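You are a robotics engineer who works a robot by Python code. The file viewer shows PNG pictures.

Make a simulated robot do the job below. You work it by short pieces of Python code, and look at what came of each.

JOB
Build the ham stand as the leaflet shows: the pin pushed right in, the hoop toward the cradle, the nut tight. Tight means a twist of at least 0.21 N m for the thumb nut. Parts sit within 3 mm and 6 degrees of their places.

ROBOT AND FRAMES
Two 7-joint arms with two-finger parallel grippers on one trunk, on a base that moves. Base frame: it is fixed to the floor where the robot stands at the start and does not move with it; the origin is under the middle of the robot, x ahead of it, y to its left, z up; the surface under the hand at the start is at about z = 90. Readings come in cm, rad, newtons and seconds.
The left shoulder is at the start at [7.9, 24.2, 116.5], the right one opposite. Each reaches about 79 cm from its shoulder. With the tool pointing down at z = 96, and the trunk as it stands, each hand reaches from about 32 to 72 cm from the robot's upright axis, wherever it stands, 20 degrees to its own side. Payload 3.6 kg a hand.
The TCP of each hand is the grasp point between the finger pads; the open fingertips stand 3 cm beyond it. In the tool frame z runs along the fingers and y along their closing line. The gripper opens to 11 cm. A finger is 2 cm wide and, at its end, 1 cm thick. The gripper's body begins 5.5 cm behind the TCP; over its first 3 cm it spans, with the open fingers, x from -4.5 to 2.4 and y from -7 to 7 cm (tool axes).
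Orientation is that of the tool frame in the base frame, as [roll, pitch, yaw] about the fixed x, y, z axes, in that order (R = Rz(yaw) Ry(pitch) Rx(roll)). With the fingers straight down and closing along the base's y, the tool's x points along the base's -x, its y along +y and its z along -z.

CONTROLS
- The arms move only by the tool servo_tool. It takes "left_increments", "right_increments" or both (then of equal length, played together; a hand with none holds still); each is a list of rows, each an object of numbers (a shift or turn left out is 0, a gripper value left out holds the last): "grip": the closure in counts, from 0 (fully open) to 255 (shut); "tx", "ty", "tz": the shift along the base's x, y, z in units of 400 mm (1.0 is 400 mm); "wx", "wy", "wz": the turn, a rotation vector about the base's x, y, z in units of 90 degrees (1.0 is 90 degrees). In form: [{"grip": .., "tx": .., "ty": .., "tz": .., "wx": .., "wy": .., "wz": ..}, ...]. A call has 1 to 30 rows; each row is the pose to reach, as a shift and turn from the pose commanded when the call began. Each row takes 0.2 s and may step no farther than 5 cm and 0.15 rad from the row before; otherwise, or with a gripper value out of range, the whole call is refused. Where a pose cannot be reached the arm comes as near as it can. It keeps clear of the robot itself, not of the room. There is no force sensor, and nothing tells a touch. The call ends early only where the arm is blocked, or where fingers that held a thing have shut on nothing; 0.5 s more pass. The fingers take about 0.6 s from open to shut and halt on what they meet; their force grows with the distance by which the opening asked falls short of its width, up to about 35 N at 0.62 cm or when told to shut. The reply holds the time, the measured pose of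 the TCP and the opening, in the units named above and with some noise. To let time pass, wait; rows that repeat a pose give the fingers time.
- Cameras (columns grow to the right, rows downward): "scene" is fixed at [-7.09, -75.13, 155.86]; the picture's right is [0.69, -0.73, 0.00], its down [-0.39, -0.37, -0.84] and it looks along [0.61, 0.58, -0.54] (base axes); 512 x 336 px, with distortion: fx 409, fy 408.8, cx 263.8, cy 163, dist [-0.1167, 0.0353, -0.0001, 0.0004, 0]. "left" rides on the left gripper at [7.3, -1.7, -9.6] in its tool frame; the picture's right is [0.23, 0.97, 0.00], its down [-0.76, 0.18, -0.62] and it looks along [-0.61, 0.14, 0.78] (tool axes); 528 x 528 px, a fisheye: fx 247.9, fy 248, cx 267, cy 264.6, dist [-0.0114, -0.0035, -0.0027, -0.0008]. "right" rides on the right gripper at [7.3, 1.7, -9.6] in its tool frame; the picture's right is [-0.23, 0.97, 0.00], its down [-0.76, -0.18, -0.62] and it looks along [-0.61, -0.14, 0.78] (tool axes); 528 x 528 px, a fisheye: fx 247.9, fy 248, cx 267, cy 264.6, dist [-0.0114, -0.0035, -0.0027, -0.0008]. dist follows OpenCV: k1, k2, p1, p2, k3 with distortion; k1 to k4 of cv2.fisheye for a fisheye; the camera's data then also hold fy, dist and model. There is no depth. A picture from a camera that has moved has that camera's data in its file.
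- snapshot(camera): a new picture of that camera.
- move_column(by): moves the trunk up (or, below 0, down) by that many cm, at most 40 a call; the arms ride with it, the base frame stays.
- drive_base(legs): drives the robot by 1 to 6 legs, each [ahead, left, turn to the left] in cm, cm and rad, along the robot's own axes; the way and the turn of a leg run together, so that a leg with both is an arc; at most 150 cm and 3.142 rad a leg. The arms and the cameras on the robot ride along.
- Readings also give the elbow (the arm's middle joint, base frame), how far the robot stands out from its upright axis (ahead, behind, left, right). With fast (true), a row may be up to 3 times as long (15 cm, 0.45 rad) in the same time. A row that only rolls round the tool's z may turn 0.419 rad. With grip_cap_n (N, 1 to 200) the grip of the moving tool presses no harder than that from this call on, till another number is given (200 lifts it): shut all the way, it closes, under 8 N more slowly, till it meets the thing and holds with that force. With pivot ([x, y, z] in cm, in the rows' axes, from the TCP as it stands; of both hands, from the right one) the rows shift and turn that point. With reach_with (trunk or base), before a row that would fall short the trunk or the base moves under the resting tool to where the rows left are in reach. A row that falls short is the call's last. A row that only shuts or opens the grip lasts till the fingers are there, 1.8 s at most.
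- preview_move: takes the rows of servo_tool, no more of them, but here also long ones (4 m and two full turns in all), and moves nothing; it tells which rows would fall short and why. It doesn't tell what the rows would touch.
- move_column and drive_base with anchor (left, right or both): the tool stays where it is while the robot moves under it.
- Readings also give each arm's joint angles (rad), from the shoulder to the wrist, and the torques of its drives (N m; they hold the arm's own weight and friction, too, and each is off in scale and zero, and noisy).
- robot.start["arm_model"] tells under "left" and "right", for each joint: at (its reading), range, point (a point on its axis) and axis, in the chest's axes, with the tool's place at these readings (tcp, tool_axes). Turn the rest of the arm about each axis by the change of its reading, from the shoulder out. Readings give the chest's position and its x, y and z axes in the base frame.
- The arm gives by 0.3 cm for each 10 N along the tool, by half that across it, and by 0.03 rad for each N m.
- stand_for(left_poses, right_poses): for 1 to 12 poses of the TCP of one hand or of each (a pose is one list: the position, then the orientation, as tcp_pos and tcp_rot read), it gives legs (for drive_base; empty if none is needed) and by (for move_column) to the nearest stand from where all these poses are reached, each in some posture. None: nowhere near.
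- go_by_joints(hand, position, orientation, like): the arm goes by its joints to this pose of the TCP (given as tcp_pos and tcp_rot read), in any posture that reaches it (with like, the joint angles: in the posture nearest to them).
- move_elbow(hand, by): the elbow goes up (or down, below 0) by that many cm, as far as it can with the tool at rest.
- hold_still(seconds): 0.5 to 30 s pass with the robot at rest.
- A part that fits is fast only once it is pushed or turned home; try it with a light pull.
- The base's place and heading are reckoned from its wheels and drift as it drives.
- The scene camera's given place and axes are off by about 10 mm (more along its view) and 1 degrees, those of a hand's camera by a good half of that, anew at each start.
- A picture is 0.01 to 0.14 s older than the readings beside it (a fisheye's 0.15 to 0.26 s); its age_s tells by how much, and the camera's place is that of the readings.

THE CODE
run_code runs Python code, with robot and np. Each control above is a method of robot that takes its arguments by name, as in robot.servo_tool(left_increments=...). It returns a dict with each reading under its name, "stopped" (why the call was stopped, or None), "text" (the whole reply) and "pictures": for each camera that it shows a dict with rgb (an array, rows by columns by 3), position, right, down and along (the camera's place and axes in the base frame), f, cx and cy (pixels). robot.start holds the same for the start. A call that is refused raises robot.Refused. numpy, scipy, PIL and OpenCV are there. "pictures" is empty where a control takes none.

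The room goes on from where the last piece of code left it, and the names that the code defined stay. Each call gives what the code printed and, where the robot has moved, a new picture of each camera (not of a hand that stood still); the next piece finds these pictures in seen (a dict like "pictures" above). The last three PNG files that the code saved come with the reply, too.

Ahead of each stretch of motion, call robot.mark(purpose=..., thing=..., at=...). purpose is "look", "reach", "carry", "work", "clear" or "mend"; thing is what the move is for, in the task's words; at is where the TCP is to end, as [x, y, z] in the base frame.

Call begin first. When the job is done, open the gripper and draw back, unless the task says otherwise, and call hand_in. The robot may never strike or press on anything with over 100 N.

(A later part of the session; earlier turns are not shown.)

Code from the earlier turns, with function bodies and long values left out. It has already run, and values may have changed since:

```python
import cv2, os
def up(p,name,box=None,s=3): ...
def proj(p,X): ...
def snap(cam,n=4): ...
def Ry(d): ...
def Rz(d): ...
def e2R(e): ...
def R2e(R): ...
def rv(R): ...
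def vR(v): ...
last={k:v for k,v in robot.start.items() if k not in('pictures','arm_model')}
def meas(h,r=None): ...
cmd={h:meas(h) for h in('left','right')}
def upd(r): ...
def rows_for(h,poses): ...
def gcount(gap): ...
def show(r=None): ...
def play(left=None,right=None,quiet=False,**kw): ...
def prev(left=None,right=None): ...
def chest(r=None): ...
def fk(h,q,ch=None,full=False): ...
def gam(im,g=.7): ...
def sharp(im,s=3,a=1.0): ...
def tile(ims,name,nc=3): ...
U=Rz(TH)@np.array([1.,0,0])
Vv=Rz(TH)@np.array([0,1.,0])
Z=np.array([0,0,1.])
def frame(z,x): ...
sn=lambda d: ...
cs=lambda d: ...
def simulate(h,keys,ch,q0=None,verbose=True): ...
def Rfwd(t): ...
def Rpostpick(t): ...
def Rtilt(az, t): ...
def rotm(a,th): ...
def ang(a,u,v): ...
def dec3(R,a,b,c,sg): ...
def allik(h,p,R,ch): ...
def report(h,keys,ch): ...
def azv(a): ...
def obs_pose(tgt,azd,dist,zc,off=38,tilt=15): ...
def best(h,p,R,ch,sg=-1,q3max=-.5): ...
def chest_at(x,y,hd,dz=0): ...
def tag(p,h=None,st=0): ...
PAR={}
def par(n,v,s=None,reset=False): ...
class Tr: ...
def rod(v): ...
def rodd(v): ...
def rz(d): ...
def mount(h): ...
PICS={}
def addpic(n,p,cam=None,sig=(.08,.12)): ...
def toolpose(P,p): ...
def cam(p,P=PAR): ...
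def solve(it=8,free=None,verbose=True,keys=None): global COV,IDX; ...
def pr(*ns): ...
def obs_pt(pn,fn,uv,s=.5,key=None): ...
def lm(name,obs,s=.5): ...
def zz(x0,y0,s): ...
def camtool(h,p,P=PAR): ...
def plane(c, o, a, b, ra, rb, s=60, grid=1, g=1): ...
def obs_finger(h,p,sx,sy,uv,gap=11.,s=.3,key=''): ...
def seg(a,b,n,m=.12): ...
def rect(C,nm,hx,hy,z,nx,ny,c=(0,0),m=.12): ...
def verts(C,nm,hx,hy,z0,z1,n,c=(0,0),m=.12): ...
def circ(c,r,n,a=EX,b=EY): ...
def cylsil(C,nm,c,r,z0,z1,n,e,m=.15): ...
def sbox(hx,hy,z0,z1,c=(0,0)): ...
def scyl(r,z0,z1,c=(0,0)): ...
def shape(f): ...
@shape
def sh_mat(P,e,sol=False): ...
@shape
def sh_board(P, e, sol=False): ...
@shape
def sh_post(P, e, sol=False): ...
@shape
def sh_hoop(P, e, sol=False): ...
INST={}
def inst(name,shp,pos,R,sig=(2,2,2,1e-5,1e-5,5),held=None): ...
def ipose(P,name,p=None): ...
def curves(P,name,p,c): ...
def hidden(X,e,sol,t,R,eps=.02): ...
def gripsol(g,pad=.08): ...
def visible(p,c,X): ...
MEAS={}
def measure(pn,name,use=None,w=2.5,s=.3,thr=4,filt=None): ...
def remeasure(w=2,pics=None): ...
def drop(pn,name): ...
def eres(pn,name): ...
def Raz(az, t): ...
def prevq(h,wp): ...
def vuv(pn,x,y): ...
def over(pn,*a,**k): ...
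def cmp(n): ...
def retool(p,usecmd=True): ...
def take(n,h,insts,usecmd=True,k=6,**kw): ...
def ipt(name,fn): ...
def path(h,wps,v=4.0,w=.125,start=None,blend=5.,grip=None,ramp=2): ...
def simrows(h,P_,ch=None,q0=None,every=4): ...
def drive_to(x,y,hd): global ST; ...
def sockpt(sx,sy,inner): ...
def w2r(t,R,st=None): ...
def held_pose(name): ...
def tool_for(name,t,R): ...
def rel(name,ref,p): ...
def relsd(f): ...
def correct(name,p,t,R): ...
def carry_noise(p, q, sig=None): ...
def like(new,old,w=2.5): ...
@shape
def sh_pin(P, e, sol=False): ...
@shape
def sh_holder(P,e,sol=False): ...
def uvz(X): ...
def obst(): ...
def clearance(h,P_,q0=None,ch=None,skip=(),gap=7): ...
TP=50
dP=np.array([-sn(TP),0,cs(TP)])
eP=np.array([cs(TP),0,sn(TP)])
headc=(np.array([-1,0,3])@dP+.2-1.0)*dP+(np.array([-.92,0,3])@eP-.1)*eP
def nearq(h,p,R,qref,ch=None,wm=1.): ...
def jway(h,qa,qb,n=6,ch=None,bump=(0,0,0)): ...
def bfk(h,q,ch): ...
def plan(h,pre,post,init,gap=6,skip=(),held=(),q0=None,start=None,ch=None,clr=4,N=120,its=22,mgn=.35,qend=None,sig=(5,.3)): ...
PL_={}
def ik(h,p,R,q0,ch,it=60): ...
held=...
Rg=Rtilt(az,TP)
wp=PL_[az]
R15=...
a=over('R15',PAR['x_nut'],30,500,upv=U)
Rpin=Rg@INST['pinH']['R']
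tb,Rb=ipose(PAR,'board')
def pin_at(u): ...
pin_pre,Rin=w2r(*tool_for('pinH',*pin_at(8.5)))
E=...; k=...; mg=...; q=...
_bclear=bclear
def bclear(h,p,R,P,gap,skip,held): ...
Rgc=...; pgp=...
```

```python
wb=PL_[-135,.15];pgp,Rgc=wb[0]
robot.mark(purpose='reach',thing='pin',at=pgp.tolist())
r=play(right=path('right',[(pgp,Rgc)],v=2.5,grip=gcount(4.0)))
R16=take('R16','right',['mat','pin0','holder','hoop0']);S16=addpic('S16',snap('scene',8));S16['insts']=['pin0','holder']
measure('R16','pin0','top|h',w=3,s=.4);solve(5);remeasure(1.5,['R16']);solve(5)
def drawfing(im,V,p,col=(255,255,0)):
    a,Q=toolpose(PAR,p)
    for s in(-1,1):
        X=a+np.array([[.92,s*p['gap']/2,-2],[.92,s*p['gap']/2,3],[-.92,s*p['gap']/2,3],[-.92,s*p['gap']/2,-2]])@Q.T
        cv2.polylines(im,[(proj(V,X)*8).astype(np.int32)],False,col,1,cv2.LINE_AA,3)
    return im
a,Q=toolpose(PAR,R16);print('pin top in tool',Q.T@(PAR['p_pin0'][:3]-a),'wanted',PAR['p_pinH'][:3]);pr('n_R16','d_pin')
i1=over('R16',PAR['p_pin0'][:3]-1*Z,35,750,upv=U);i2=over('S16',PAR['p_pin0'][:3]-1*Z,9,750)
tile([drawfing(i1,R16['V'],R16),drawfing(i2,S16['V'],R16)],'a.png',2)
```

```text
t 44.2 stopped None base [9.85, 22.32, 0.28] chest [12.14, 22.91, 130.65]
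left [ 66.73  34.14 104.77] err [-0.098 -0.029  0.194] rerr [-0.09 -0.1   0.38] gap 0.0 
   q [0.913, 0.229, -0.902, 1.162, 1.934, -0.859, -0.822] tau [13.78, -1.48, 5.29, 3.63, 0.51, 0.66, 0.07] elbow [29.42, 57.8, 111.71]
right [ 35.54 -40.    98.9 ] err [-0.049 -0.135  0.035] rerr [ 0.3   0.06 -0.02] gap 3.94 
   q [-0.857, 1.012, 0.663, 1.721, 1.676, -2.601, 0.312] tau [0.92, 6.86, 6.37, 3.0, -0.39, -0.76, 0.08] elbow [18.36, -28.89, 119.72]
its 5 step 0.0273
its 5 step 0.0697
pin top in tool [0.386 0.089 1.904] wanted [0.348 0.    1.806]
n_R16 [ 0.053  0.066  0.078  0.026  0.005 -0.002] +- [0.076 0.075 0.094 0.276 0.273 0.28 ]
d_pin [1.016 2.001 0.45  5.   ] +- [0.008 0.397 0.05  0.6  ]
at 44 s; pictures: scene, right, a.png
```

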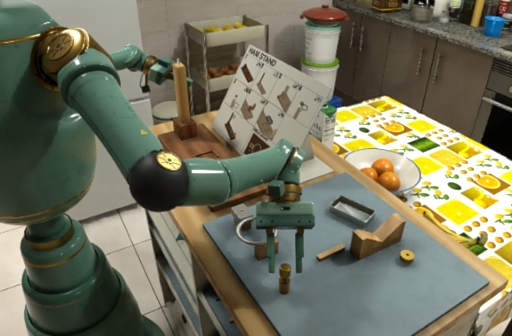

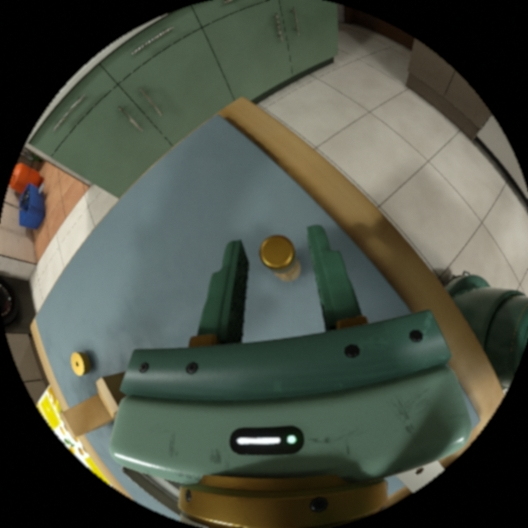

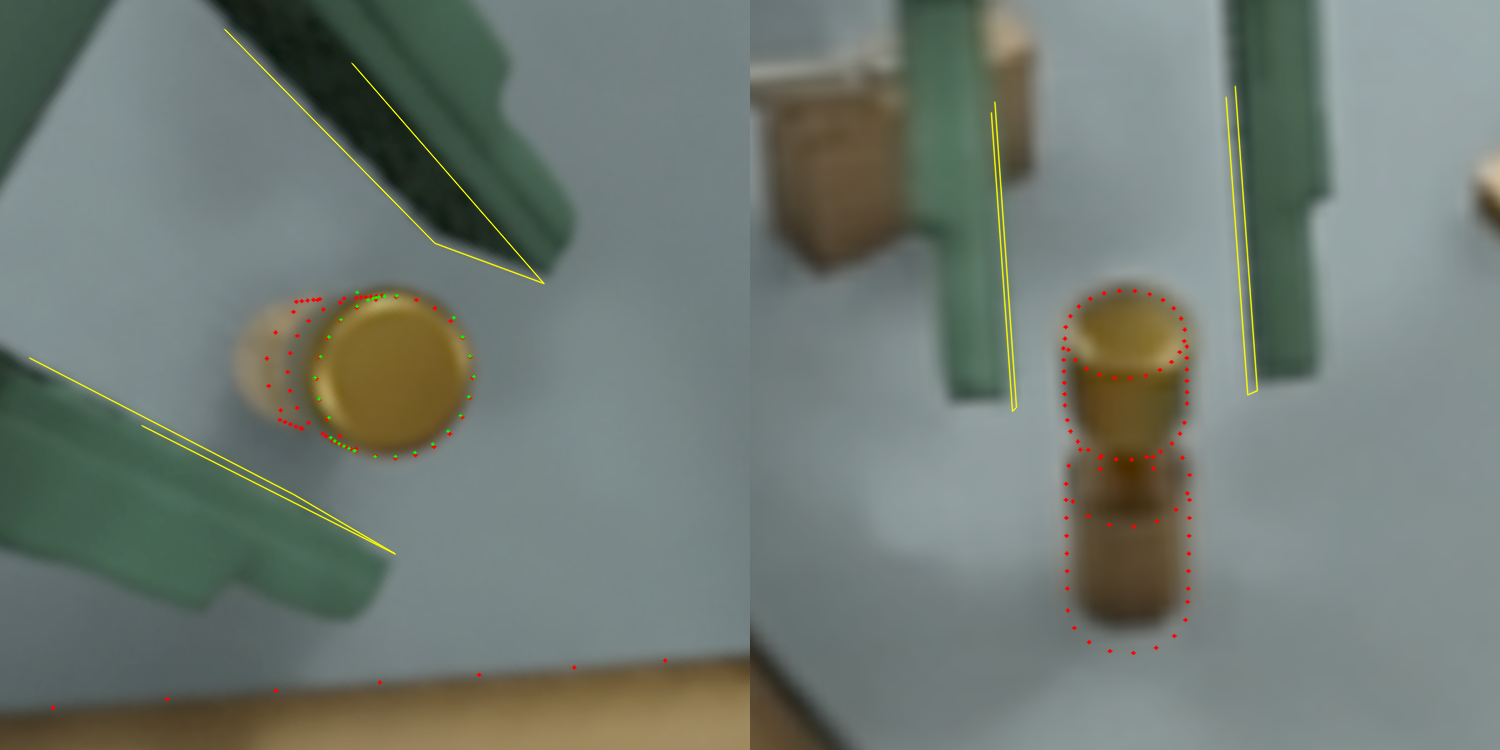

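```python
pgp2=pgp+Rgc@np.array([0.02,.06,.15])
r=play(right=[(pgp2,Rgc,gcount(3)),(pgp2,Rgc,255),(pgp2,Rgc,255)])
R17=take('R17','right',['mat','pin0','holder','hoop0'])
robot.mark(purpose='carry',thing='pin',at=pin_pre.tolist())
if last['right_finger_gap']>1.5:
    r=play(right=[(pgp2+d*Z,Rgc,255) for d in(.4,1.2,2.3,3.5,4.5,5)])
    R18=take('R18','right',['mat','pinH','holder','hoop0']);S18=addpic('S18',snap('scene',8));S18['insts']=['pinH','holder'];S18['with']='R18'
    c_=ipose(PAR,'pinH',R18)[0]
    i1=over('R18',c_-1*Z,35,750,upv=U);i2=over('S18',c_-4*Z,10,750)
    tile([drawfing(i1,R18['V'],R18),drawfing(i2,S18['V'],R18)],'a.png',2)
```

```text
t 45.1 stopped None base [9.86, 22.32, 0.28] chest [12.14, 22.92, 130.65]
left [ 66.73  34.15 104.77] err [-0.098 -0.019  0.194] rerr [-0.09 -0.1   0.38] gap 0.0 
   q [0.913, 0.229, -0.902, 1.162, 1.934, -0.859, -0.822] tau [13.9, -0.97, 5.29, 3.72, 0.53, 0.63, 0.05] elbow [29.42, 57.8, 111.71]
right [ 35.43 -40.12  98.81] err [-0.027 -0.206  0.027] rerr [ 0.3   0.06 -0.02] gap 2.06 
   q [-0.859, 1.005, 0.668, 1.723, 1.669, -2.599, 0.307] tau [1.08, 7.55, 6.11, 2.82, -0.36, -0.69, 0.09] elbow [18.04, -29.25, 119.63]
t 46.6 stopped None base [9.85, 22.32, 0.28] chest [12.14, 22.9, 130.65]
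left [ 66.74  34.13 104.77] err [-0.088 -0.039  0.194] rerr [-0.09 -0.1   0.38] gap 0.0 
   q [0.913, 0.229, -0.902, 1.162, 1.936, -0.859, -0.824] tau [14.1, -0.84, 5.19, 3.65, 0.47, 0.63, 0.07] elbow [29.42, 57.8, 111.71]
right [ 35.43 -40.1  103.94] err [-0.027 -0.186  0.157] rerr [ 0.48 -0.07 -0.18] gap 2.06 
   q [-1.091, 1.059, 0.908, 1.82, 1.911, -2.723, 0.436] tau [0.63, 5.29, 6.32, 2.1, -0.38, -0.81, 0.11] elbow [17.82, -30.06, 123.65]
at 47 s; pictures: scene, right, a.png
```

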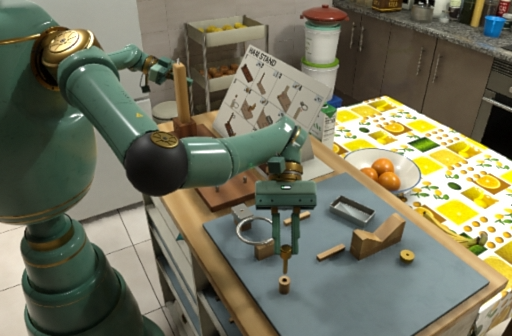

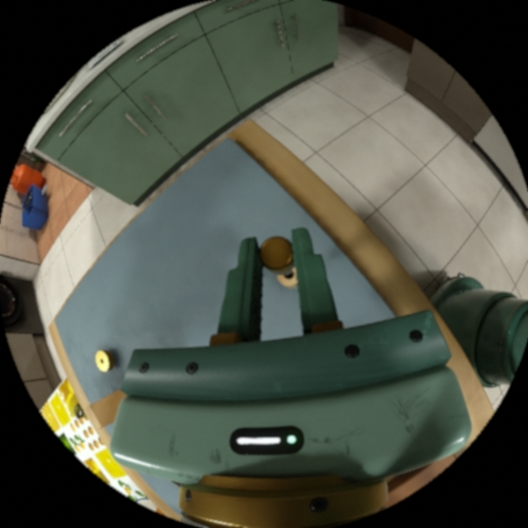

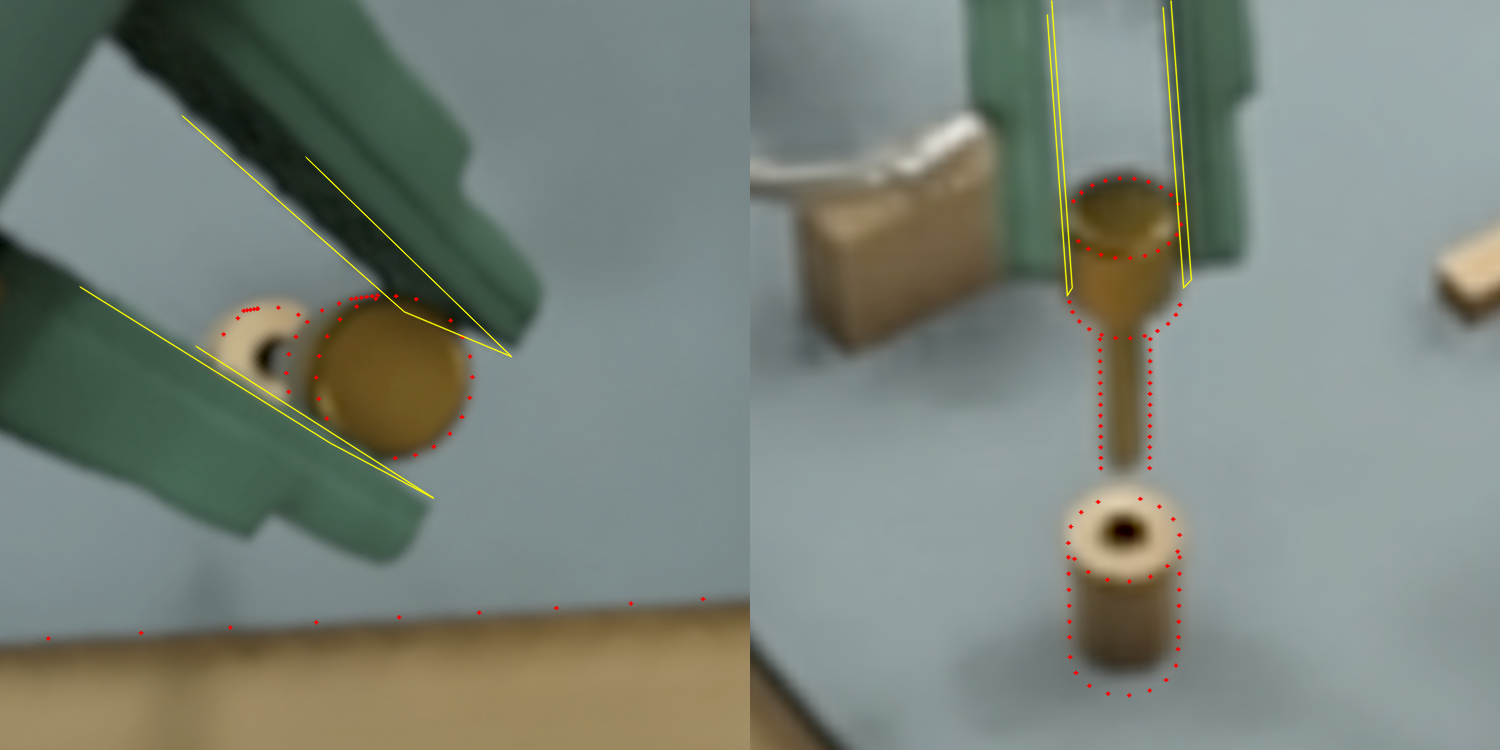

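```python
par('d_pin',[1.04,2,.35,4.5],[.05,.3,.05,.4],True)
tb,Rb=ipose(PAR,'board');SKr=w2r(tb,Rb)[0]
pin_pre,Rin=w2r(*tool_for('pinH',*pin_at(7.9)))
PR=path('right',wb[2:4]+[(pin_pre+2*Z-1*Vv-.7*U,Rin),(pin_pre,Rin)],grip=255);simrows('right',PR,every=0)
qq=np.array(last['right_joint angles']);cl=[]
for p,R,_ in PR:
    qq,e,m,P=ik('right',p,R,qq,chest());cl.append(_bclear('right',p[None],R[None],P[None],2,['pin'],held)[0])
print(np.round(cl,1));print([ (p+R@(headc+5.5*dP)).round(1) for p,R,_ in PR[:5]])
po,Ro=obs_pose(SKr,76,20.5,100,off=16,tilt=28)
PL=path('left',[(po,Ro)],w=.05);simrows('left',PL,every=0);PL=[cmd['left']+(None,)]*(len(PR)-len(PL)-6)+PL;PL+=[PL[-1]]*6
prev(left=PL,right=PR)
for c in[(2.4,-7,-5.5),(-4.5,-7,-5.5),(2.4,-7,-9),(-4.5,-7,-11),(0,0,3)]: print(Rb.T@(po+Ro@np.array(c)-SKr))
```

```text
rows 25 err 0.767 margin 0.00 maxdq 0.38
[ 4.6  5.1  3.5  2.2  3.9  6.2  8.7 11.2  8.4  5.7  4.   3.8  3.5  3.3  3.1  3.1  3.7  5.   3.3  3.9  2.6  0.5 -0.2  0.4  0. ]
[array([ 35.3, -40.4,  96.6]), array([ 37.2, -38.9,  97.1]), array([ 40.1, -36.7,  98. ]), array([ 42.9, -34.5,  98.9]), array([ 45.8, -32.3, 100. ])]
  rows 9 err 0.001 margin 0.59 maxdq 0.04
every row is in reach
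[-6.65  12.08   9.904]
[-5.016  9.283 15.996]
[-8.209 14.749 11.547]
[-7.465 13.477 18.578]
[3.748 8.157 8.032]
at 47 s; pictures: scene
```

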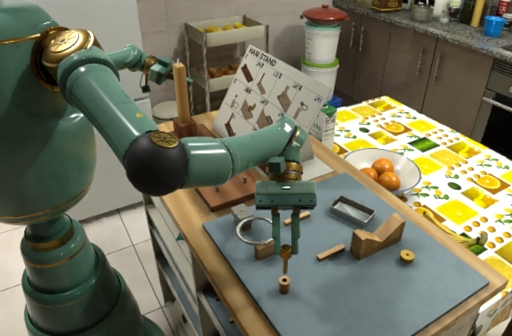

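```python
simrows('right',PR,every=2)
held=[list(headc+k*dP)+[.6] for k in(0,3,5.2)]
wb2=plan('right',[],[(pin_pre+1.5*Z-1.5*Vv-1.5*U,Rin),(pin_pre,Rin)],wb[2:4],gap=2,held=held,skip=['pin'],clr=3.5,mgn=.15,its=30)
PR=path('right',wb2,grip=255);simrows('right',PR,every=2)
def cl_rows(h,P_,gap,skip,held):
    qq=np.array(last[h+'_joint angles']);cl=[]
    for p,R,_ in P_:
        qq,e,m,P=ik(h,p,R,qq,chest());cl.append(_bclear(h,p[None],R[None],P[None],gap,skip,held)[0])
    print(np.round(cl,1))
cl_rows('right',PR,2,['pin'],held);print(prevq('right',PR))
```

```text
1 [-1.08  1.07  0.96  1.87  1.96 -2.69  0.48] elbow [ 18. -30. 124.] wrist [ 46. -28. 118.]
   3 [-1.01  1.08  1.03  1.95  2.02 -2.61  0.53] elbow [ 19. -30. 123.] wrist [ 47. -27. 123.]
   5 [-0.88  1.08  1.05  2.01  2.02 -2.5   0.55] elbow [ 20. -30. 122.] wrist [ 48. -25. 126.]
   7 [-0.73  1.08  1.02  2.06  1.95 -2.35  0.56] elbow [ 21. -29. 121.] wrist [ 48. -23. 128.]
   9 [-0.6   1.08  0.91  2.15  1.83 -2.17  0.61] elbow [ 22. -29. 119.] wrist [ 48. -20. 129.]
   11 [-0.53  1.16  0.67  2.28  1.64 -1.98  0.83] elbow [ 25. -29. 120.] wrist [ 48. -13. 127.]
   13 [-0.35  1.54  0.17  2.37  1.37 -1.61  1.19] elbow [ 32. -29. 129.] wrist [ 48.  -5. 124.]
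   15 [-0.85  2.1   0.42  2.37  1.13 -1.34  1.77] elbow [ 42. -21. 139.] wrist [ 47.   2. 122.]
   17 [-1.09  2.39  0.59  2.38  1.15 -1.52  2.31] elbow [ 48. -13. 138.] wrist [ 45.   9. 119.]
   19 [-1.15  2.57  0.73  2.37  1.31 -1.74  2.84] elbow [ 50.  -7. 138.] wrist [ 43.  14. 120.]
   21 [-1.15  2.57  0.87  2.34  1.54 -2.    3.  ] elbow [ 50.  -7. 138.] wrist [ 43.  16. 123.]
   23 [-1.15  2.57  0.9   2.29  1.64 -2.01  3.  ] elbow [ 50.  -7. 138.] wrist [ 45.  17. 123.]
   24 [-1.15  2.57  0.89  2.26  1.62 -2.01  3.  ] elbow [ 50.  -7. 138.] wrist [ 45.  17. 123.]
  rows 25 err 0.767 margin 0.00 maxdq 0.38
cost 41.5 [array([ 53., -25., 109.]), array([ 61.,   2., 109.])]
   1 [-1.04  1.05  0.93  1.88  1.9  -2.69  0.44] elbow [ 18. -30. 123.] wrist [ 46. -28. 118.]
   3 [-0.9   1.01  0.96  1.99  1.86 -2.61  0.4 ] elbow [ 18. -29. 121.] wrist [ 46. -26. 122.]
   5 [-0.73  0.97  0.94  2.07  1.78 -2.49  0.33] elbow [ 19. -29. 118.] wrist [ 46. -24. 124.]
   7 [-0.56  0.92  0.89  2.13  1.66 -2.34  0.25] elbow [ 20. -27. 116.] wrist [ 46. -22. 126.]
   9 [-0.42  0.89  0.79  2.21  1.54 -2.19  0.26] elbow [ 21. -26. 114.] wrist [ 47. -19. 126.]
   11 [-0.31  0.96  0.54  2.31  1.43 -2.12  0.53] elbow [ 24. -26. 114.] wrist [ 47. -12. 125.]
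   13 [-0.04  1.04  0.12  2.37  1.31 -2.11  0.86] elbow [ 29. -25. 115.] wrist [ 48.  -5. 124.]
   15 [ 0.29  0.87 -0.26  2.36  1.19 -2.29  1.1 ] elbow [ 34. -20. 111.] wrist [ 48.   2. 123.]
   17 [ 0.35  0.63 -0.43  2.37  1.06 -2.51  1.38] elbow [ 35. -14. 106.] wrist [ 46.   9. 121.]
   19 [ 0.27  0.38 -0.57  2.37  0.86 -2.66  1.66] elbow [ 32.  -7. 102.] wrist [ 42.  14. 119.]
   21 [ 0.2   0.2  -0.74  2.29  0.62 -2.66  1.9 ] elbow [ 28.  -2. 100.] wrist [ 38.  20. 116.]
   23 [ 0.15  0.06 -0.9   2.15  0.41 -2.59  2.15] elbow [ 25.   2. 100.] wrist [ 33.  26. 113.]
   25 [ 0.21  0.05 -0.93  2.03  0.39 -2.5   2.2 ] elbow [ 27.   3. 100.] wrist [ 35.  28. 111.]
  rows 26 err 0.001 margin 0.08 maxdq 0.23
[5.5 5.8 4.2 2.7 3.9 6.1 8.4 9.8 8.9 5.9 3.7 3.5 3.4 3.4 3.3 3.4 4.  5.3 3.2 2.5 4.5 3.  0.9 1.6 1.8 1. ]
every row is in reach
at 47 s; pictures: scene
```

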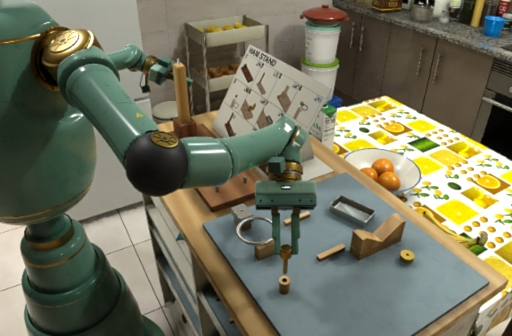

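```python
p0,R0_=cmd['right']
PR1=path('right',[(p0+[4,3,3.5],vR(.2*rv(wb2[0][1]@R0_.T))@R0_),wb2[0]],grip=255);cl_rows('right',PR1,2,['pin'],held)
tx=prevq('right',PR1);print(tx)
if tx.startswith('every'):
    r=play(right=PR1)
    PR2=path('right',[(wb2[1][0]-2*U,wb2[1][1]),(pin_pre+2.5*Z-4*Vv-2.5*U,Rin),(pin_pre,Rin)],grip=255);simrows('right',PR2,every=2);cl_rows('right',PR2,2,['pin'],held);print(prevq('right',PR2))
```

```text
[ 6.   7.   5.5  4.5  5.1  6.6  8.4 10.1 10.2  8.4  7.5]
every row is in reach
t 49.3 stopped None base [9.86, 22.32, 0.28] chest [12.15, 22.92, 130.64]
left [ 66.74  34.14 104.77] err [-0.088 -0.029  0.194] rerr [-0.09 -0.1   0.38] gap 0.0 
   q [0.913, 0.229, -0.902, 1.164, 1.934, -0.859, -0.822] tau [14.06, -0.75, 5.38, 3.69, 0.53, 0.59, 0.03] elbow [29.42, 57.8, 111.71]
right [ 53.36 -25.45 109.02] err [ 0.103 -0.111  0.182] rerr [-0.04 -0.03 -0.05] gap 2.06 
   q [-0.41, 0.855, 0.846, 2.168, 1.559, -2.227, 0.162] tau [4.18, 9.63, 5.71, 3.87, -0.3, -0.08, 0.11] elbow [20.83, -25.66, 112.63]
   1 [-0.38  0.87  0.74  2.24  1.52 -2.2   0.3 ] elbow [ 22. -26. 113.] wrist [ 46. -17. 126.]
   3 [-0.27  0.94  0.48  2.36  1.42 -2.16  0.61] elbow [ 25. -26. 113.] wrist [ 46. -10. 125.]
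   5 [ 0.    0.99  0.06  2.42  1.3  -2.2   0.95] elbow [ 30. -24. 113.] wrist [ 46.  -3. 124.]
   7 [ 0.28  0.81 -0.28  2.42  1.19 -2.4   1.2 ] elbow [ 34. -19. 110.] wrist [ 46.   4. 123.]
   9 [ 0.29  0.55 -0.44  2.44  1.07 -2.65  1.51] elbow [ 33. -12. 105.] wrist [ 43.  10. 121.]
   11 [ 0.2   0.32 -0.61  2.43  0.83 -2.75  1.76] elbow [ 29.  -6. 101.] wrist [ 39.  15. 118.]
   13 [ 0.13  0.17 -0.8   2.34  0.58 -2.72  2.02] elbow [ 26.  -2. 100.] wrist [ 35.  21. 116.]
   15 [ 0.13  0.07 -0.93  2.17  0.42 -2.63  2.23] elbow [24.  1. 99.] wrist [ 32.  26. 113.]
   17 [ 0.23  0.06 -0.95  2.03  0.44 -2.53  2.24] elbow [ 27.   2. 100.] wrist [ 35.  28. 111.]
  rows 18 err 0.000 margin 0.07 maxdq 0.23
[6.4 4.7 4.  4.1 4.3 4.5 4.7 5.1 6.1 5.2 4.1 5.1 5.3 3.5 2.5 2.7 1.6 1. ]
every row is in reach
at 49 s; pictures: scene, right
```

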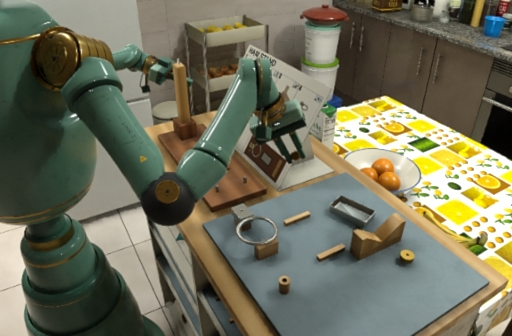

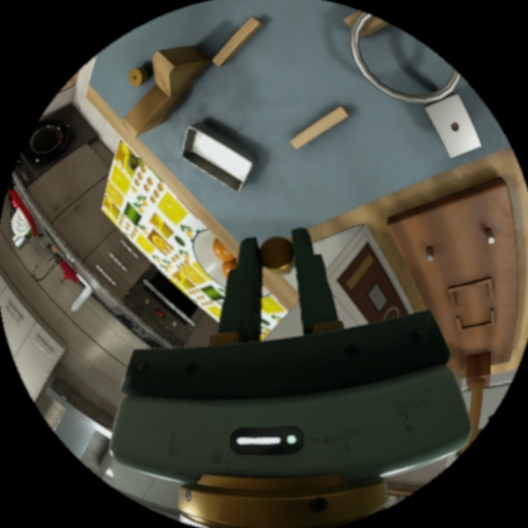

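```python
R19=take('R19','right',['mat','pinH','board','hoop0']);S19=addpic('S19',snap('scene',8));S19['insts']=['pinH'];S19['with']='R19'
PL=path('left',[(po,Ro)],w=.05)
r=play(left=PL,right=PR2)
inst('post2','post',[0,0,0],np.eye(3),sig=(.04,.04,.03,.7,.7,1),held='board')
R20=take('R20','right',['board','post2','pinH'],k=12);L20=take('L20','left',['board','post2','pinH'],k=12);L20['with']='R20'
tile([over('R20',tb+2.7*Z-2.65*U,40,750,g=.55),over('L20',tb+2.7*Z-4*U,48,750,g=.6)],'a.png',2)
```

```text
t 53.6 stopped None base [9.85, 22.32, 0.28] chest [12.15, 22.95, 130.63]
left [ 62.41  31.27 102.27] err [-0.18  -0.17   0.331] rerr [-0.35  0.2   0.32] gap 0.0 
   q [0.958, 0.195, -0.976, 1.1, 2.08, -1.168, -0.866] tau [13.7, -1.68, 5.25, 3.33, 0.61, 0.54, 0.02] elbow [30.59, 57.23, 112.44]
right [46.31 24.81 96.82] err [-0.144 -0.142  0.106] rerr [-0.07 -0.55  0.16] gap 2.03 
   q [0.197, 0.045, -0.929, 2.037, 0.363, -2.491, 2.182] tau [7.39, -4.73, 1.55, 7.04, -0.46, -0.38, 0.03] elbow [26.03, 2.59, 99.67]
at 54 s; pictures: scene, right, left, a.png
```

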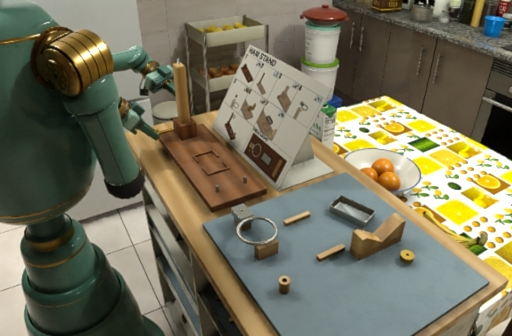

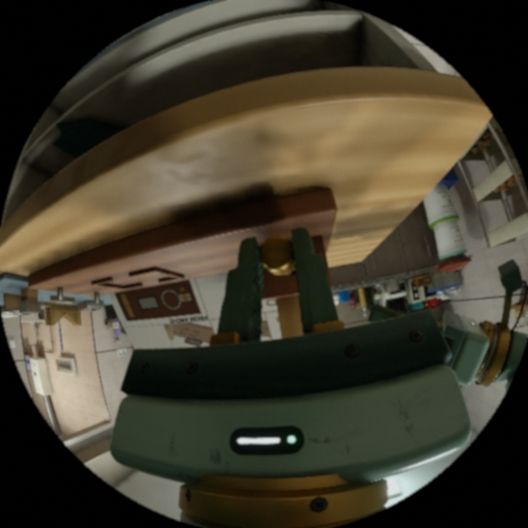

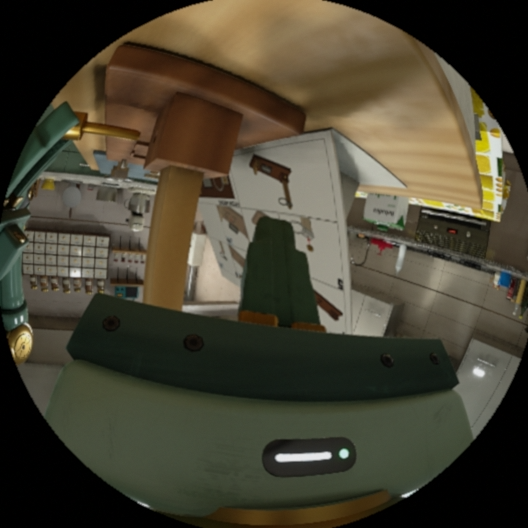

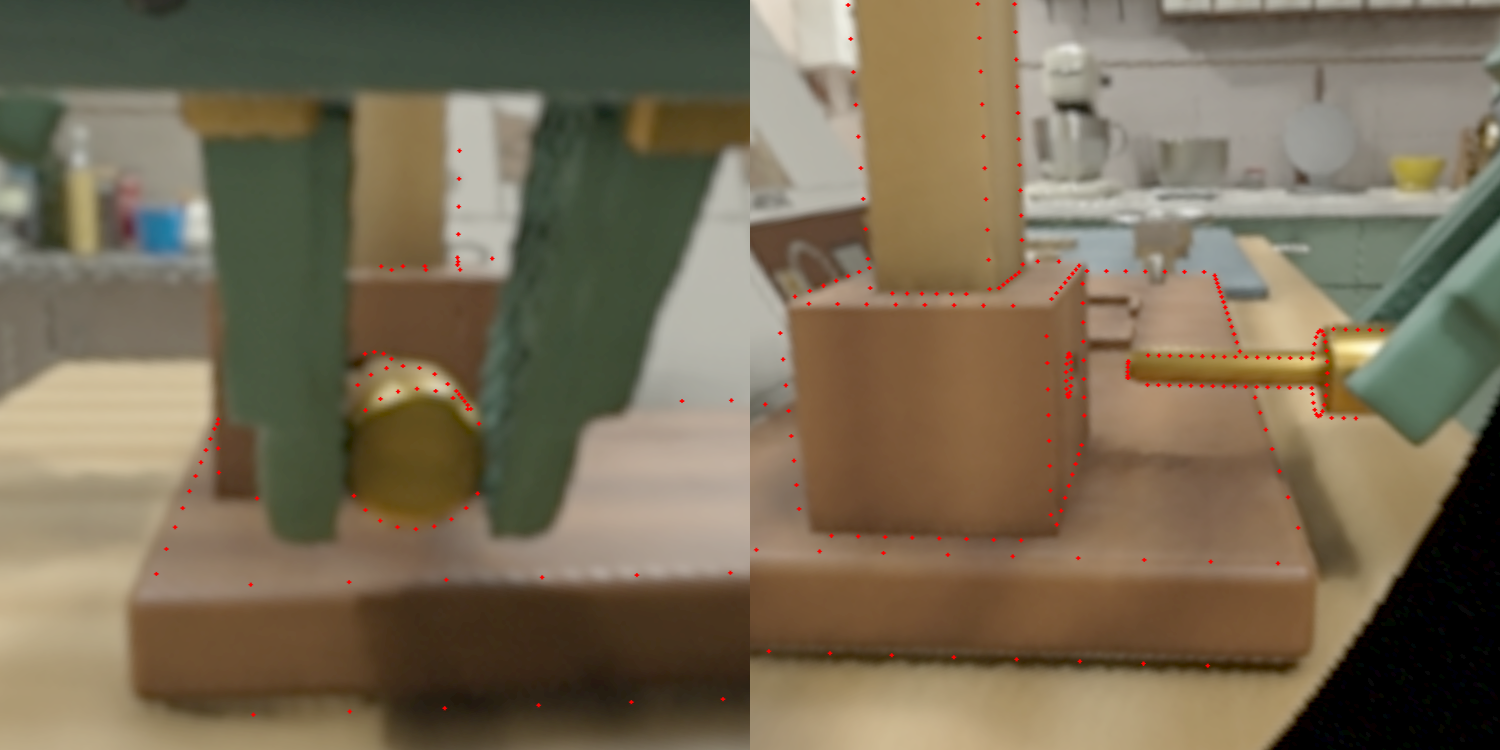

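```python
def gripsol(g,pad=.05):
    o=[sbox(3.45,7.3,-9,-5.3,(-1.05,0))]
    for s in(1,-1): o+=[sbox(1+pad,.5+pad,-1,3+pad,(0,s*(g/2+.5))),sbox(1.0+pad,.68+pad,-6,.5,(0,s*(g/2+.68)))]
    return o
for n in('L10','L11','L12'): measure(n,'board','s',w=1.5)
for n in('R9','R10','R11'): measure(n,'board','s',w=1.5)
measure('R20','post2','v',w=4.5);measure('L20','post2','v',w=3.5);measure('L20','board','s[tbv]',w=3.5);solve(5)
measure('R20','board','sv|sb',w=3);measure('L20','pinH','s|h|end|und',w=2.5,filt=lambda X,l:(l!='und')|(X[:,1]*0==0));measure('R20','pinH','top',w=2,filt=lambda X,l:X[:,0]>0);measure('R18','pinH','top',w=2,filt=lambda X,l:X[:,0]>0)
solve(6);remeasure(1.5,['R20','L20','R18']);solve(6)
pr('p_pinH','d_pin','n_R20','n_L20','p_post2','d_sock','d_shole')
for k in MEAS:
    if k[0] in('R20','L20'):eres(*k)
def pinrel(p):
    t,R=ipose(PAR,'pinH',p);a,Q=ipose(PAR,'board',p);o=np.array([-PAR['d_sock'][0]/2,0,PAR['d_shole'][0]])
    return np.r_[Q.T@(t-R[:,2]*(PAR['d_pin'][1]+PAR['d_pin'][3])-a)-o,Q.T@(t-R[:,2]*PAR['d_pin'][1]-a)-o]
print('tip, underside',relsd(lambda:pinrel(R20)))
tile([over('R20',tb+2.7*Z-2.65*U,30,750,g=.55),over('L20',tb+2.7*Z-4*U,40,750,g=.6)],'a.png',2)
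```

```text
its 5 step 0.0548
its 6 step 0.0022
its 4 step 0.0017
p_pinH [ 0.33   0.02   1.813 -0.079  0.205 -0.094] +- [0.063 0.021 0.099 0.483 0.351 0.476]
d_pin [1.026 1.897 0.386 4.675] +- [0.007 0.123 0.01  0.028]
n_R20 [-0.023 -0.078  0.013 -0.019 -0.178 -0.197] +- [0.092 0.06  0.055 0.252 0.229 0.252]
n_L20 [ 0.085  0.075  0.04   0.123 -0.11   0.108] +- [0.053 0.062 0.047 0.202 0.155 0.189]
p_post2 [-0.     0.029 -0.    -0.809 -0.011  0.353] +- [0.027 0.035 0.03  0.377 0.213 0.392]
d_sock [5.333 6.754 4.963 2.631 4.105] +- [0.016 0.017 0.014 0.019 0.015]
d_shole [2.686 0.524] +- [0.019 0.012]
R20 post2 v--:0.06(6)
L20 post2 v--:0.02(18) v-+:0.06(2) v++:-0.03(14)
L20 board stx-:-0.06(7) stx+:-0.19(6) sty-:0.69(1) sty+:0.29(8) sbx-:0.22(3) sby+:-0.15(8) sv--:-0.07(6) sv++:-0.14(7)
R20 board sbx-:0.13(2) sv-+:-0.03(8)
L20 pinH und:0.09(16) ha:-0.19(3) hb:1.04(2) sa:-0.04(16) sb:-0.01(15) end:-0.02(8)
R20 pinH top:-0.33(8)
tip, underside (array([-1.293, -0.112,  0.177, -5.968, -0.113,  0.148]), array([0.02 , 0.06 , 0.031, 0.028, 0.044, 0.032]))
at 54 s; pictures: a.png
```

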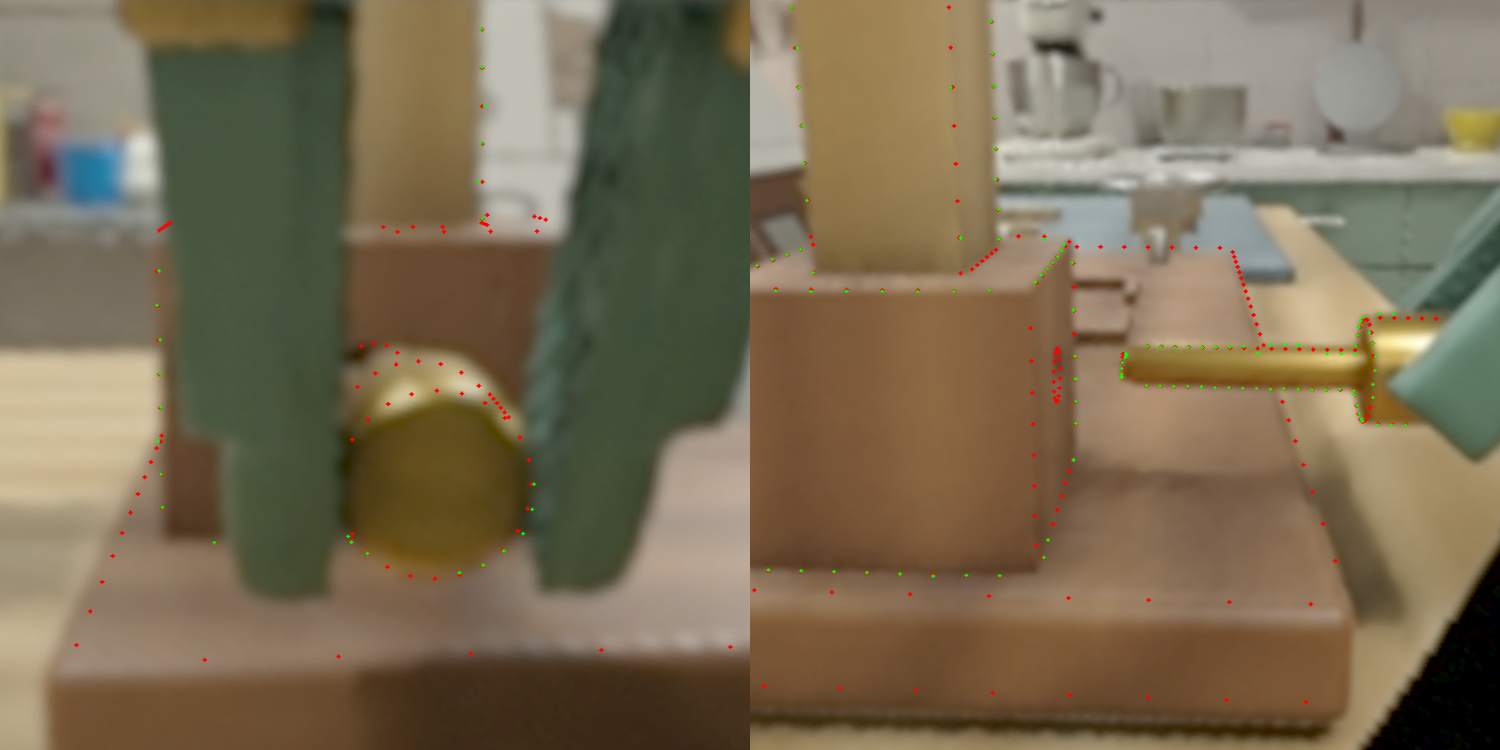

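```python
tb,Rb=ipose(PAR,'board');Rbr=w2r(tb,Rb)[1]
e=pinrel(R20)[:3];p0,R0_=cmd['right'];p1=p0+Rbr@(np.array([-.3,0,.02])-e)
robot.mark(purpose='work',thing='pin',at=(p1+5*Rbr[:,0]).tolist())
play(right=path('right',[(p1,R0_)],v=1,grip=255))
R21=take('R21','right',['board','post2','pinH'],k=12);L21=take('L21','left',['board','post2','pinH'],k=12);L21['with']='R21';carry_noise(R21,R20);carry_noise(L21,L20)
like('R21','R20');like('L21','L20');solve(6);remeasure(1.5,['R21','L21']);solve(6)
pr('n_R21','n_L21');print('tip, underside',relsd(lambda:pinrel(R21)))
for k in MEAS:
    if k[0] in('R21','L21'):eres(*k)
tile([over('R21',tb+2.7*Z-2.65*U,30,750,g=.55),over('L21',tb+2.7*Z-4*U,30,750,g=.6)],'a.png',2)
```

```text
t 54.5 stopped None base [9.86, 22.32, 0.28] chest [12.16, 22.95, 130.63]
left [ 62.41  31.26 102.26] err [-0.18  -0.18   0.321] rerr [-0.35  0.2   0.32] gap 0.0 
   q [0.958, 0.194, -0.976, 1.1, 2.08, -1.168, -0.866] tau [13.98, -1.31, 5.37, 3.14, 0.62, 0.59, 0.01] elbow [30.59, 57.23, 112.44]
right [47.39 24.67 96.64] err [-0.052 -0.132  0.078] rerr [-0.15 -0.53  0.2 ] gap 2.03 
   q [0.218, 0.058, -0.913, 2.025, 0.375, -2.47, 2.162] tau [7.97, -5.13, 1.56, 6.91, -0.52, -0.47, 0.07] elbow [27.08, 2.33, 99.91]
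its 6 step 0.0037
its 3 step 0.0021
n_R21 [ 0.024  0.008  0.019  0.025 -0.108 -0.086] +- [0.069 0.054 0.048 0.221 0.22  0.251]
n_L21 [ 0.05   0.067  0.042  0.135 -0.078  0.094] +- [0.048 0.059 0.044 0.197 0.135 0.177]
tip, underside (array([-0.203,  0.145,  0.013, -4.885,  0.125, -0.014]), array([0.021, 0.055, 0.028, 0.023, 0.039, 0.029]))
R21 post2 v--:0.07(5)
R21 board sbx-:-0.02(2) sv-+:-0.10(8)
R21 pinH top:-0.59(5)
L21 post2 v--:0.02(16) v-+:0.22(1) v++:-0.04(16)
L21 board stx-:-0.05(7) stx+:-0.20(6) sty-:0.75(1) sty+:0.30(8) sbx-:0.17(4) sby+:-0.11(8) sv--:-0.07(4) sv-+:-0.02(1) sv++:-0.06(7)
L21 pinH und:0.05(17) ha:-0.14(2) hb:1.05(1) sa:-0.01(16) sb:-0.03(14) end:0.05(3)
at 55 s; pictures: scene, right, a.png
```

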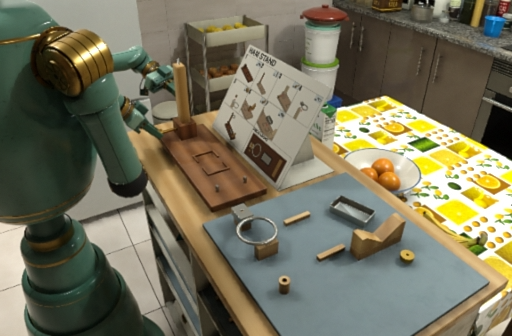

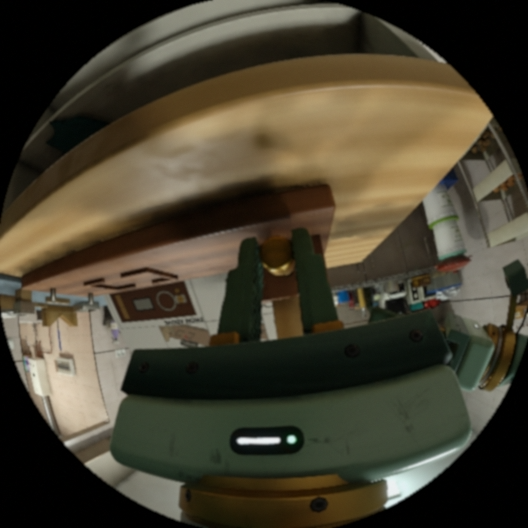

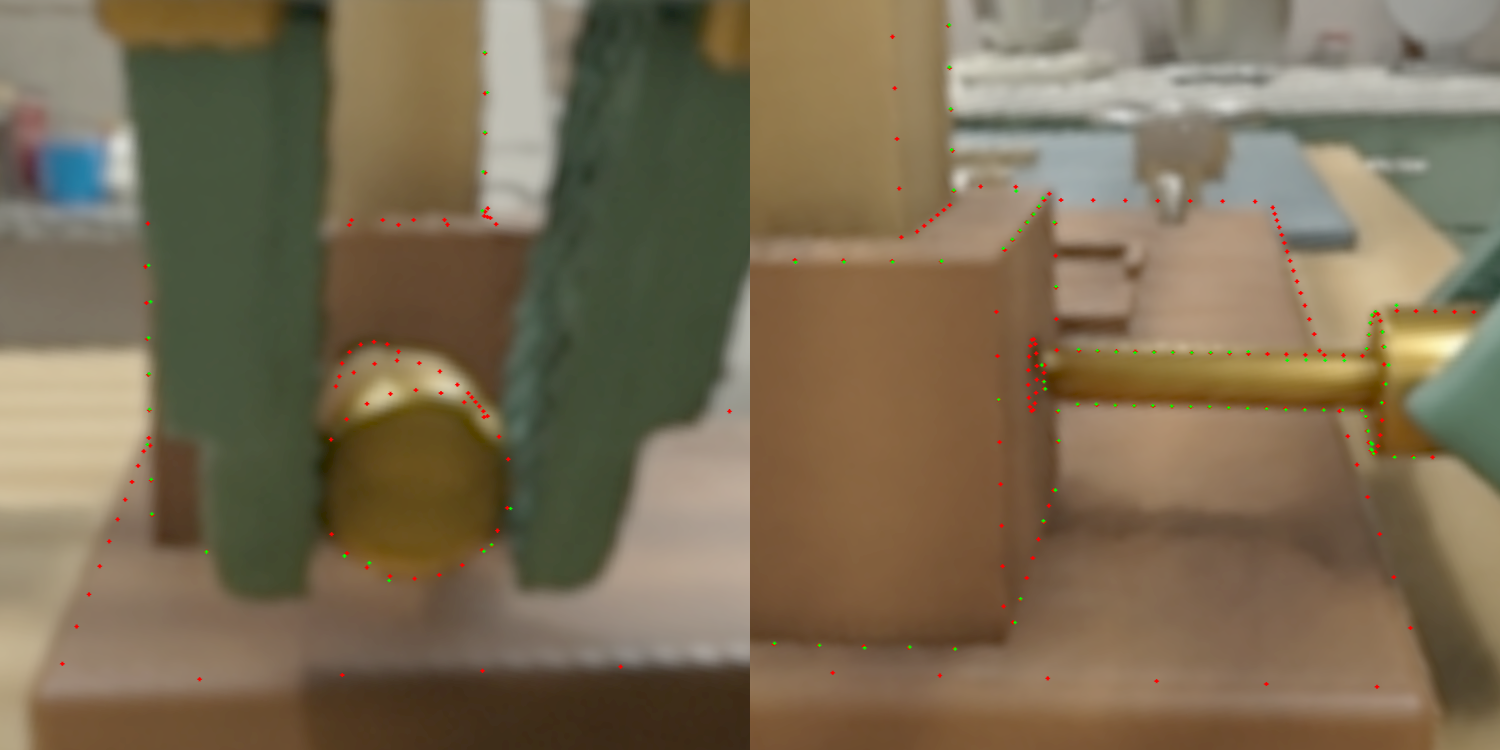

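```python
NP=21
def pinlook(show_=True,usecmd=False):
    global NP
    NP+=1;a,b='R%d'%NP,'L%d'%NP
    R=take(a,'right',['board','post2','pinH'],usecmd,k=10);L=take(b,'left',['board','post2','pinH'],k=10);L['with']=a
    carry_noise(R,PICS['R%d'%(NP-1)]);carry_noise(L,PICS['L%d'%(NP-1)])
    like(a,'R20');like(b,'L20');solve(6,verbose=False);remeasure(1.5,[a,b]);solve(6,verbose=False)
    pr('n_'+a,'n_'+b);print('tip, underside',pinrel(R));eres(b,'pinH');eres(b,'board');eres(a,'board')
    d=np.clip(128+3*(L['rgb'].astype(int)-L21['rgb']),0,255).astype(np.uint8)[20:220,40:340]
    tile([over(a,tb+2.7*Z-2.65*U,30,750,g=.55),over(b,tb+2.7*Z-4*U,30,750,g=.6)],'a.png',2);up(d,'b.png',None,3)
    return R
e=pinrel(R21)[:3];p0,R0_=cmd['right']
play(right=[(p0+Rbr@np.array([u,-.12,0.01]),R0_,255) for u in(0,.15,.4,.7,.9)])
R_=pinlook()
```

```text
t 55.8 stopped None base [9.85, 22.32, 0.28] chest [12.16, 22.95, 130.63]
left [ 62.41  31.26 102.26] err [-0.18  -0.18   0.321] rerr [-0.35  0.2   0.32] gap 0.0 
   q [0.958, 0.195, -0.976, 1.1, 2.08, -1.168, -0.866] tau [13.82, -1.12, 5.19, 3.23, 0.6, 0.58, 0.06] elbow [30.59, 57.23, 112.44]
right [48.3  24.41 96.69] err [ 0.02  -0.043  0.114] rerr [-0.12 -0.42  0.2 ] gap 2.03 
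   q [0.232, 0.07, -0.897, 2.019, 0.386, -2.452, 2.149] tau [8.35, -4.28, 1.73, 7.09, -0.54, -0.46, 0.05] elbow [27.57, 2.22, 100.03]
n_R22 [ 0.029  0.034 -0.001 -0.031 -0.066 -0.056] +- [0.059 0.05  0.044 0.218 0.218 0.255]
n_L22 [ 0.036  0.071  0.043  0.111 -0.048  0.102] +- [0.046 0.058 0.042 0.194 0.126 0.174]
tip, underside [ 0.662  0.1    0.003 -4.023  0.08  -0.02 ]
L22 pinH und:-0.44(18) ha:-0.14(2) hb:1.00(1) sa:0.01(15) sb:-0.04(13)
L22 board stx-:-0.10(7) stx+:-0.23(6) sty-:0.76(1) sty+:0.23(8) sbx-:0.14(5) sby+:-0.09(8) sv--:-0.04(5) sv-+:-0.12(1) sv++:-0.12(7)
R22 board sbx-:0.11(2) sv-+:-0.06(6)
at 56 s; pictures: scene, right, a.png, b.png
```

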